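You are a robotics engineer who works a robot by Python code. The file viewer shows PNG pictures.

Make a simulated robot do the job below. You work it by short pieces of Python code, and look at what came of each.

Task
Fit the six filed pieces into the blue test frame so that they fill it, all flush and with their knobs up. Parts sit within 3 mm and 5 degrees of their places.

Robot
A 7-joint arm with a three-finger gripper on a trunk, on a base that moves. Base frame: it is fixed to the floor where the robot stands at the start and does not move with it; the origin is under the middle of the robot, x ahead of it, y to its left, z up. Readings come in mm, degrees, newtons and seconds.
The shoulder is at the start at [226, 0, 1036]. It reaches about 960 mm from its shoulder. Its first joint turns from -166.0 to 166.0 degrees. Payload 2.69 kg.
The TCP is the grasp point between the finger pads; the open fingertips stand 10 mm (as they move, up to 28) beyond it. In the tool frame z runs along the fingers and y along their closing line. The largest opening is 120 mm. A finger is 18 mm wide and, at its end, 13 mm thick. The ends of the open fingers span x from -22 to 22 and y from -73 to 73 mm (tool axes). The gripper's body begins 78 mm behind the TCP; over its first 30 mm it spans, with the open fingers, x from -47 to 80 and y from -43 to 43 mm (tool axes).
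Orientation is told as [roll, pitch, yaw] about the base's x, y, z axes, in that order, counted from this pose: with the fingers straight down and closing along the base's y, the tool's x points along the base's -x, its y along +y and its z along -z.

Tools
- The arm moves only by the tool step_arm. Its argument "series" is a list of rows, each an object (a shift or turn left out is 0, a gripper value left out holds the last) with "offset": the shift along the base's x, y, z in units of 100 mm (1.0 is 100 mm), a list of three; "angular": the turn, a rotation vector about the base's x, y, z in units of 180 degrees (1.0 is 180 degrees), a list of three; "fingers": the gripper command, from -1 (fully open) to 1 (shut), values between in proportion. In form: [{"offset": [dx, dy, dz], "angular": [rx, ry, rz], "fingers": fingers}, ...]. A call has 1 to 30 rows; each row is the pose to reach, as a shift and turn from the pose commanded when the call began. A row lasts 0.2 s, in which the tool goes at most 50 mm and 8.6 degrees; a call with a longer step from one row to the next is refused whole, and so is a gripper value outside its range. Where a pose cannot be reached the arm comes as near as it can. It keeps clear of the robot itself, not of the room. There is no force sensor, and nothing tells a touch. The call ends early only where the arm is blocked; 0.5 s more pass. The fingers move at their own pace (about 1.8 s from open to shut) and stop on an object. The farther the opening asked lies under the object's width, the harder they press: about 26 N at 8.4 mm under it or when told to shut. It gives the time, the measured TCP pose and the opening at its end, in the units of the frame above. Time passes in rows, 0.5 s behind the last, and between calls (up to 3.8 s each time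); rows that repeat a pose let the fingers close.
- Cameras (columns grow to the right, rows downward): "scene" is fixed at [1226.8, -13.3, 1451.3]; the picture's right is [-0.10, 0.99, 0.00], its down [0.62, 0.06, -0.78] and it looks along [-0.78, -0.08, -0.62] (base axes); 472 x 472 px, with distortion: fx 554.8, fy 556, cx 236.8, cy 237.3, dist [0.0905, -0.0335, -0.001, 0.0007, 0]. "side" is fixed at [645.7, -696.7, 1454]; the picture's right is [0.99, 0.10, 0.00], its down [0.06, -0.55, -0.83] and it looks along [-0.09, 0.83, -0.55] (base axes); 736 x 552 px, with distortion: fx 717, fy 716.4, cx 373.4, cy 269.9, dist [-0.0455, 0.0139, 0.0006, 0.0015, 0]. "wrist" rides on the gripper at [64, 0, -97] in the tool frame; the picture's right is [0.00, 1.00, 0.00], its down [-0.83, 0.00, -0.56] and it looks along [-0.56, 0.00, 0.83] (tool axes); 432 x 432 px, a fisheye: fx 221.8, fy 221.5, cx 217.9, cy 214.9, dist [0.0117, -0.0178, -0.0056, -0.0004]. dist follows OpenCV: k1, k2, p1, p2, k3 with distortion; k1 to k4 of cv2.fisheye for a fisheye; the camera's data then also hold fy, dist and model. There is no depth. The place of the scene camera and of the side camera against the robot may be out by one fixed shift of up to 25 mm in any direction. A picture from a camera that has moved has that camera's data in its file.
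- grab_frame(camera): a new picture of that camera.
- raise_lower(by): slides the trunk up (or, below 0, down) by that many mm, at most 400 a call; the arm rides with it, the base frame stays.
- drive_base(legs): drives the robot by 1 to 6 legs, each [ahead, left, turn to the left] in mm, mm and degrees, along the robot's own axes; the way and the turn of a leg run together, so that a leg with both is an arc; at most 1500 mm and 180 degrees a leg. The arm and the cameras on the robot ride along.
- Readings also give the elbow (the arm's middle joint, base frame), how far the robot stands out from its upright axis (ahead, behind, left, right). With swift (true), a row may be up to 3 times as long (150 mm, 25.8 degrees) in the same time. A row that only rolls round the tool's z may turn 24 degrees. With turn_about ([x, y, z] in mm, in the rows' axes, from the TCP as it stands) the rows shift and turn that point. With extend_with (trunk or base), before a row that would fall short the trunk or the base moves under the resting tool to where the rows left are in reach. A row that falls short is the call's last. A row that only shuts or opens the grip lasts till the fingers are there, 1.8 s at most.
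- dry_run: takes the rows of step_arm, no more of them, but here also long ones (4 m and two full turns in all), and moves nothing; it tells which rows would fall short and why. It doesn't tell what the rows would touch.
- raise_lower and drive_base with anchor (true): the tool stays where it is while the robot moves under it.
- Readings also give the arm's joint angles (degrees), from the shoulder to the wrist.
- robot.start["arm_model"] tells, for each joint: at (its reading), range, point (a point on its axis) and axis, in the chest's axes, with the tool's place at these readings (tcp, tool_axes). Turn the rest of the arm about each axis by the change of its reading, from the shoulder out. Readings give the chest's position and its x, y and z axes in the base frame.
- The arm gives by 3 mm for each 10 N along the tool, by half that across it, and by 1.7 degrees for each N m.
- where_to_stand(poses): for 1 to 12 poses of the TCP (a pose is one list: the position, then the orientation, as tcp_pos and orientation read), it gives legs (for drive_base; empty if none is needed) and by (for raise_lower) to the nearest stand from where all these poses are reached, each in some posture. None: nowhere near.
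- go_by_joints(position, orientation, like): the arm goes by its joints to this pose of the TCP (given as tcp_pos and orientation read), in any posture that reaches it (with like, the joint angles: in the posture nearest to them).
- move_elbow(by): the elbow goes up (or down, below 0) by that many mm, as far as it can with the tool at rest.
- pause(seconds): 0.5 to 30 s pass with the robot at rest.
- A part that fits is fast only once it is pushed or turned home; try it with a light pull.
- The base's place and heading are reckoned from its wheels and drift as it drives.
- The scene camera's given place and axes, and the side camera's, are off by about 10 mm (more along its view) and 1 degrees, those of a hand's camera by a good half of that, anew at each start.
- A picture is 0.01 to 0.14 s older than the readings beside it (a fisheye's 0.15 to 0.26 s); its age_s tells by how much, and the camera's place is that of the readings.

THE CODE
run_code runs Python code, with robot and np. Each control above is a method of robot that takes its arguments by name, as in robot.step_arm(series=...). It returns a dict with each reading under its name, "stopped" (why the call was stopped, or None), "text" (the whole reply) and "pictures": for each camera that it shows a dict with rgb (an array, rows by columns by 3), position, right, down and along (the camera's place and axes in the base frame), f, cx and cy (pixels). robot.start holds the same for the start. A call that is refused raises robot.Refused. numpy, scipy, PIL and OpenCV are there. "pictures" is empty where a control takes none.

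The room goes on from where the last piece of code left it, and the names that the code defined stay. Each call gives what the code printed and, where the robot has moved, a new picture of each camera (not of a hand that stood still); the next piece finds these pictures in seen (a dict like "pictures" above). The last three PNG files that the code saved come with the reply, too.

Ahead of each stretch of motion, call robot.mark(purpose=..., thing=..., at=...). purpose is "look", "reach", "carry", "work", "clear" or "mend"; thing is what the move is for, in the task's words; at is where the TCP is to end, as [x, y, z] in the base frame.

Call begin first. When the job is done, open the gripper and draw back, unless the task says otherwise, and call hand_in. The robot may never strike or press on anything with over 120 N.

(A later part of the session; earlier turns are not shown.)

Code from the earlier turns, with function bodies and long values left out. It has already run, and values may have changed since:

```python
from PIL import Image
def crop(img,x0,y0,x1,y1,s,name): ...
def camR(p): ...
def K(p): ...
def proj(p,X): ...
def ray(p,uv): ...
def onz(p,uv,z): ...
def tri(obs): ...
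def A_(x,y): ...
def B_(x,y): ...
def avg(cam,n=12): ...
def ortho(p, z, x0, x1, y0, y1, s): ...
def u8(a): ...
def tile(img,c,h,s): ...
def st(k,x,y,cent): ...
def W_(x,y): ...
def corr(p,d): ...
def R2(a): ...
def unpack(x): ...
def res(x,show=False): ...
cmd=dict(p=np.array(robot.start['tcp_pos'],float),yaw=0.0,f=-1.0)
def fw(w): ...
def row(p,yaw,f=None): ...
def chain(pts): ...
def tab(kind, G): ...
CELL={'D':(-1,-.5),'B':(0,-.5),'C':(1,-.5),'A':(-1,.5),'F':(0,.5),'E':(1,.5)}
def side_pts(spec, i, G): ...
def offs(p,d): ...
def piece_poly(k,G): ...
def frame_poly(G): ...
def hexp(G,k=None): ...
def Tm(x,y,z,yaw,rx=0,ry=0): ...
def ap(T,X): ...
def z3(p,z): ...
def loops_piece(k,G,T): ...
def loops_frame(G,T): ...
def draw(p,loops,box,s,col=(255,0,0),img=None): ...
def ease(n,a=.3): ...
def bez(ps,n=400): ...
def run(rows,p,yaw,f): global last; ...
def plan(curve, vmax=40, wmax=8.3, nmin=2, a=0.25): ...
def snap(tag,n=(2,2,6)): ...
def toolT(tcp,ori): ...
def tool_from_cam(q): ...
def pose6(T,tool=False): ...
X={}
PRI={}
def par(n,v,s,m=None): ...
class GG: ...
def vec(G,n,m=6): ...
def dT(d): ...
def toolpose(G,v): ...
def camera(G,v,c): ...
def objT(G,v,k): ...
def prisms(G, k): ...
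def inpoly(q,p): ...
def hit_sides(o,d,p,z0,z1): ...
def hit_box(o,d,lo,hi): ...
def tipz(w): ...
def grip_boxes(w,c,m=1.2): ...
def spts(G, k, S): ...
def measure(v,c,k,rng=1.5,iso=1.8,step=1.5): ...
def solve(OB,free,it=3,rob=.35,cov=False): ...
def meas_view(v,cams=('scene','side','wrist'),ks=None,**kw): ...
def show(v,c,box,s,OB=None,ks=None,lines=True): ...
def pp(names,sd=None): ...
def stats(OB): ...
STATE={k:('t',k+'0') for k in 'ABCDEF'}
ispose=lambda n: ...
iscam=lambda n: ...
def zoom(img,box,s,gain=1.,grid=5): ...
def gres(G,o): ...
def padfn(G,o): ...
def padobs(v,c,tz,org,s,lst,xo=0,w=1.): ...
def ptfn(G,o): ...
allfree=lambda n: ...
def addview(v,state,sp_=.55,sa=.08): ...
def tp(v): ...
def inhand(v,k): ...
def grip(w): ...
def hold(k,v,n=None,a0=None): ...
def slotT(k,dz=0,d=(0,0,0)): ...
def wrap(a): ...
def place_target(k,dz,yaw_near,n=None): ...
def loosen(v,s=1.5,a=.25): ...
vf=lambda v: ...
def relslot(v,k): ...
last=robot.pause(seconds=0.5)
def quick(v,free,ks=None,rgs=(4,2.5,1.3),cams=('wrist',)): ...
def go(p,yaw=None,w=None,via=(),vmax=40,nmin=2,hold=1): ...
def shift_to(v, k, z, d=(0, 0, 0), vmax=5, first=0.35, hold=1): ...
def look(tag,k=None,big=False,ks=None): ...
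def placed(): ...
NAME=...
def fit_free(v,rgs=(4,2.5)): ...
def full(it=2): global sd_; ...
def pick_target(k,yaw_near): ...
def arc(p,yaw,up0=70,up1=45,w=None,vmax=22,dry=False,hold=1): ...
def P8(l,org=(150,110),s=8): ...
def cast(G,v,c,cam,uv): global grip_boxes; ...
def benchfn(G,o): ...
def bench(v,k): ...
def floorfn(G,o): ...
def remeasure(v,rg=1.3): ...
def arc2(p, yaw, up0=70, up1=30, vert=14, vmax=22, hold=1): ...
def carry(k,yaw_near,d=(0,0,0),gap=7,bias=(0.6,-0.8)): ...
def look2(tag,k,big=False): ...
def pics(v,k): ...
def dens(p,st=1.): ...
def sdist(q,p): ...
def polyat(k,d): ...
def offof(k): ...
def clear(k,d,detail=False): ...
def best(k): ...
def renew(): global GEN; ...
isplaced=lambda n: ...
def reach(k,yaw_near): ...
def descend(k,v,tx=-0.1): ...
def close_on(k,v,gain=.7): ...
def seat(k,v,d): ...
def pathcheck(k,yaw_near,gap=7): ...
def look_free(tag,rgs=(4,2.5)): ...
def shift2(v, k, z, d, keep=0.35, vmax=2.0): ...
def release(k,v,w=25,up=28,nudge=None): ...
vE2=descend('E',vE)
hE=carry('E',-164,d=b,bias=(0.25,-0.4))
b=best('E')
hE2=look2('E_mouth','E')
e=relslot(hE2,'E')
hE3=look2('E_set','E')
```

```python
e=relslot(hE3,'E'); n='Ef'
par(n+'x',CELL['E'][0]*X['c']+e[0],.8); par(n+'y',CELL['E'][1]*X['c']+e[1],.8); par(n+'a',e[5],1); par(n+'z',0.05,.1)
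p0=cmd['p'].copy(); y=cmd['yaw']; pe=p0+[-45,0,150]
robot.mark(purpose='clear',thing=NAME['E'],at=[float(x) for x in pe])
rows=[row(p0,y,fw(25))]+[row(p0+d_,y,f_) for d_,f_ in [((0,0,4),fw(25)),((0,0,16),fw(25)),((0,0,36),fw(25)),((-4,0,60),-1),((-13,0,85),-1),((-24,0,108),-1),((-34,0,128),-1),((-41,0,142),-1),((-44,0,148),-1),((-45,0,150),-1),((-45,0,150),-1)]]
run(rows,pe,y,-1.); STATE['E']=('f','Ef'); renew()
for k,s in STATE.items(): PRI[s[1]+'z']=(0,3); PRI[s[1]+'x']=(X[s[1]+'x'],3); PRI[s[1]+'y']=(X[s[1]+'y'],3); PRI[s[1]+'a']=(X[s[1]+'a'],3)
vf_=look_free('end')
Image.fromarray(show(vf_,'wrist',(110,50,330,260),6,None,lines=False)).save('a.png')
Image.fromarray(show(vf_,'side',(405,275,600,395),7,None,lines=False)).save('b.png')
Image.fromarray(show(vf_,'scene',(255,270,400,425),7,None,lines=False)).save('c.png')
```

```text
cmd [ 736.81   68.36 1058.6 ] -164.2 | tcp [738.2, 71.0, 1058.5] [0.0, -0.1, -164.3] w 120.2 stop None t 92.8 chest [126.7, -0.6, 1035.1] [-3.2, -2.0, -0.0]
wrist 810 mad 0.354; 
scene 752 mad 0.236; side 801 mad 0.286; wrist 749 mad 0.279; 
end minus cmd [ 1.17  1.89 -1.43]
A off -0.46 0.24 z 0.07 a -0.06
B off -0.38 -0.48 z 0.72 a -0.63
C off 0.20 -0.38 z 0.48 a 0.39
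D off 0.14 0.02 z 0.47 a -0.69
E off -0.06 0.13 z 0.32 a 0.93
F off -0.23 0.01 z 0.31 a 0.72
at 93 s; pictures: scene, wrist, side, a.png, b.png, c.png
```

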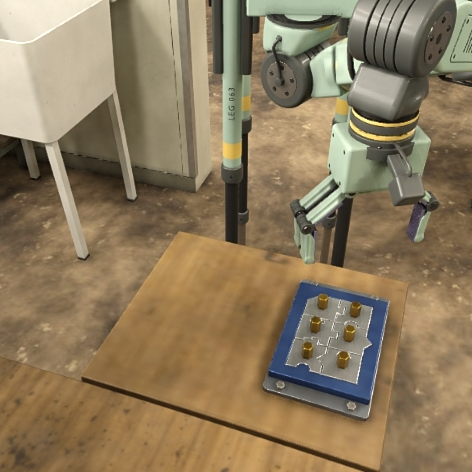

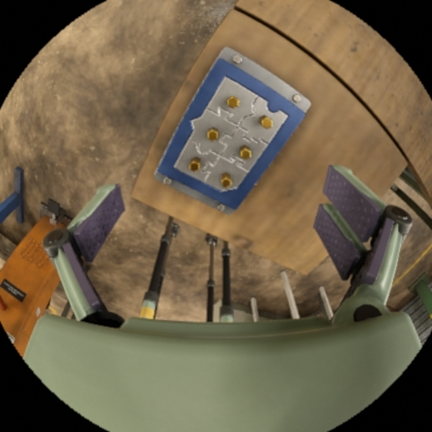

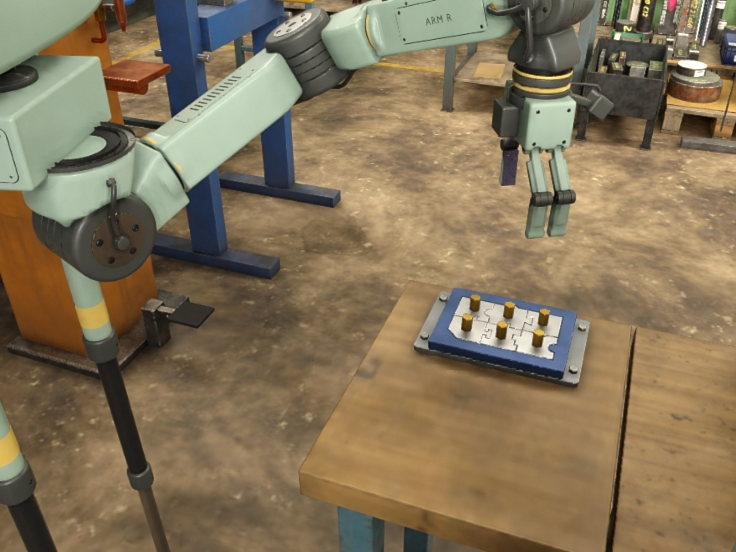

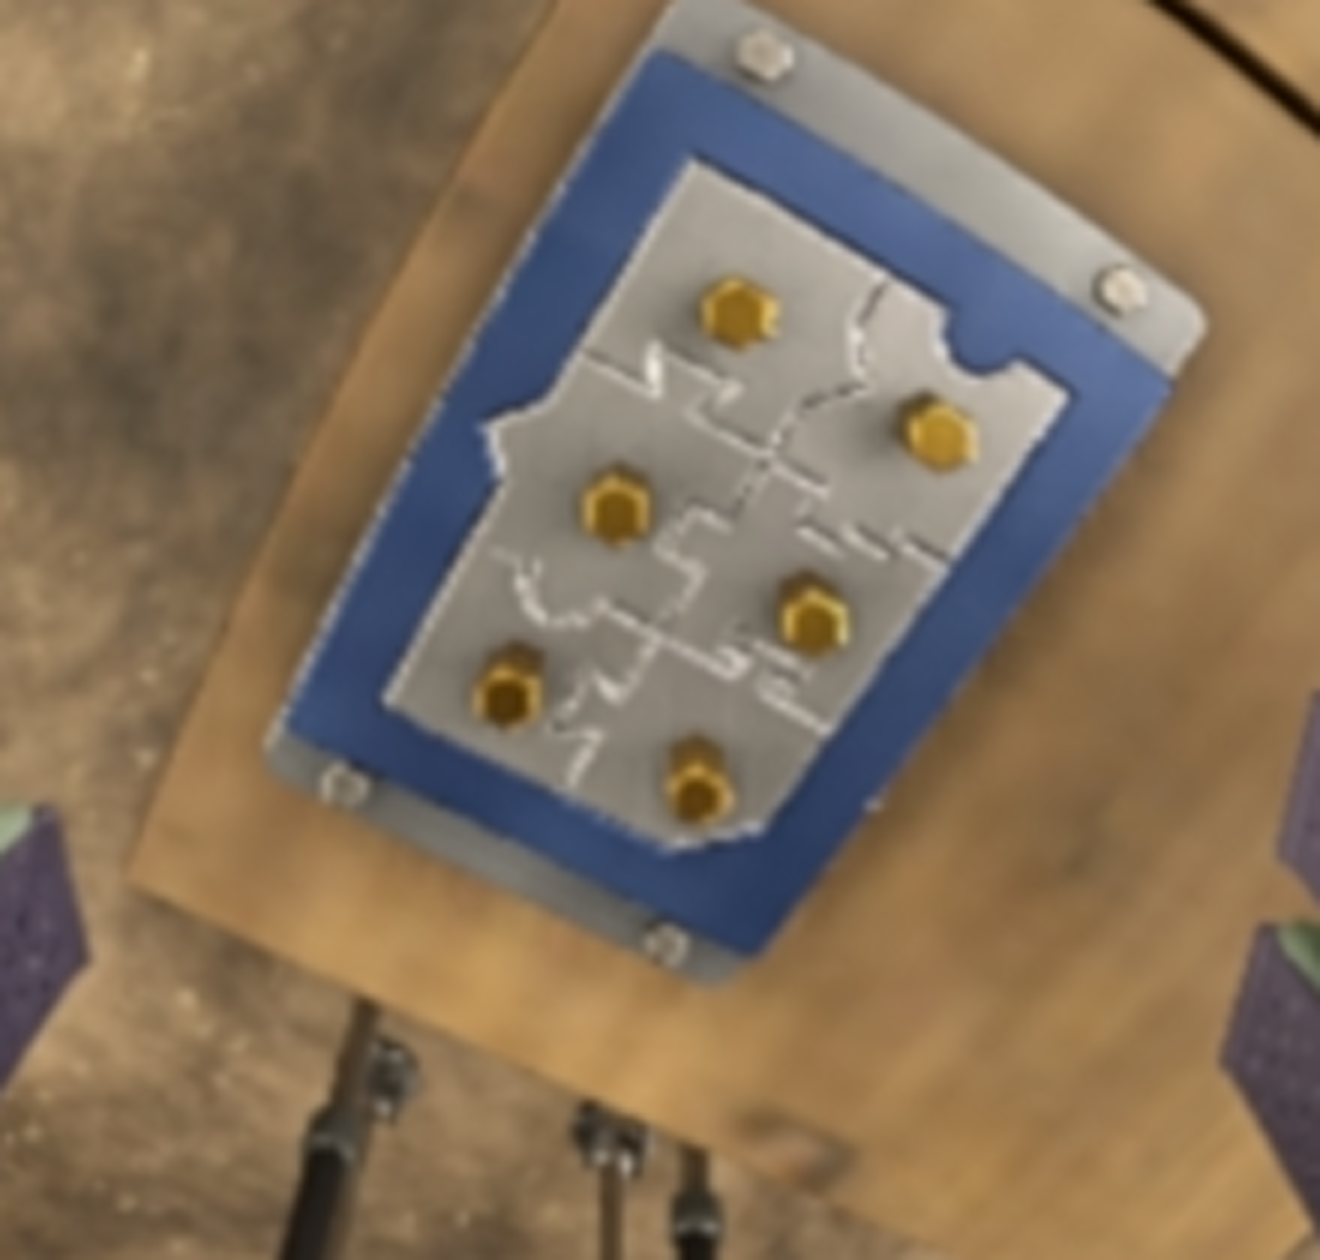

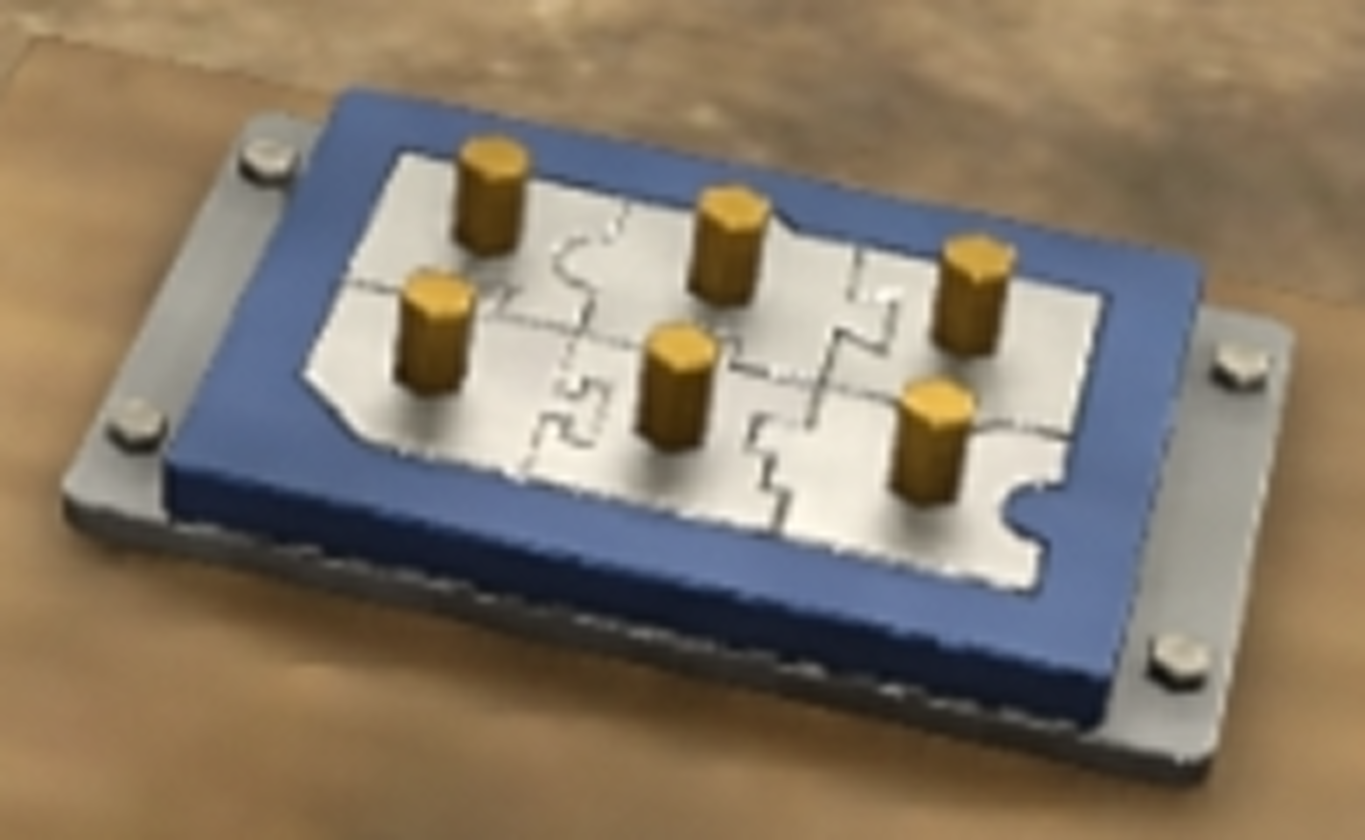

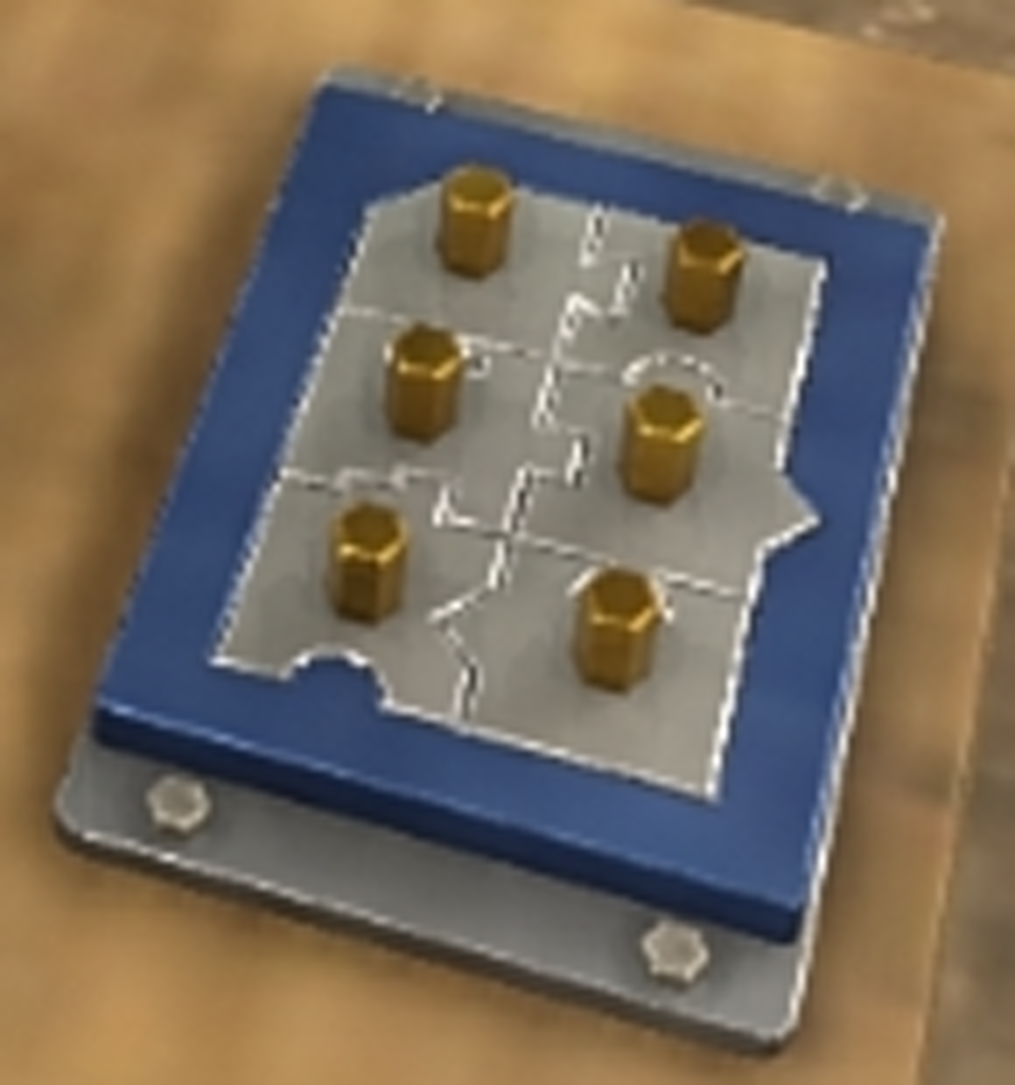

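Request:
hand_in()

```text
Handed in.
```

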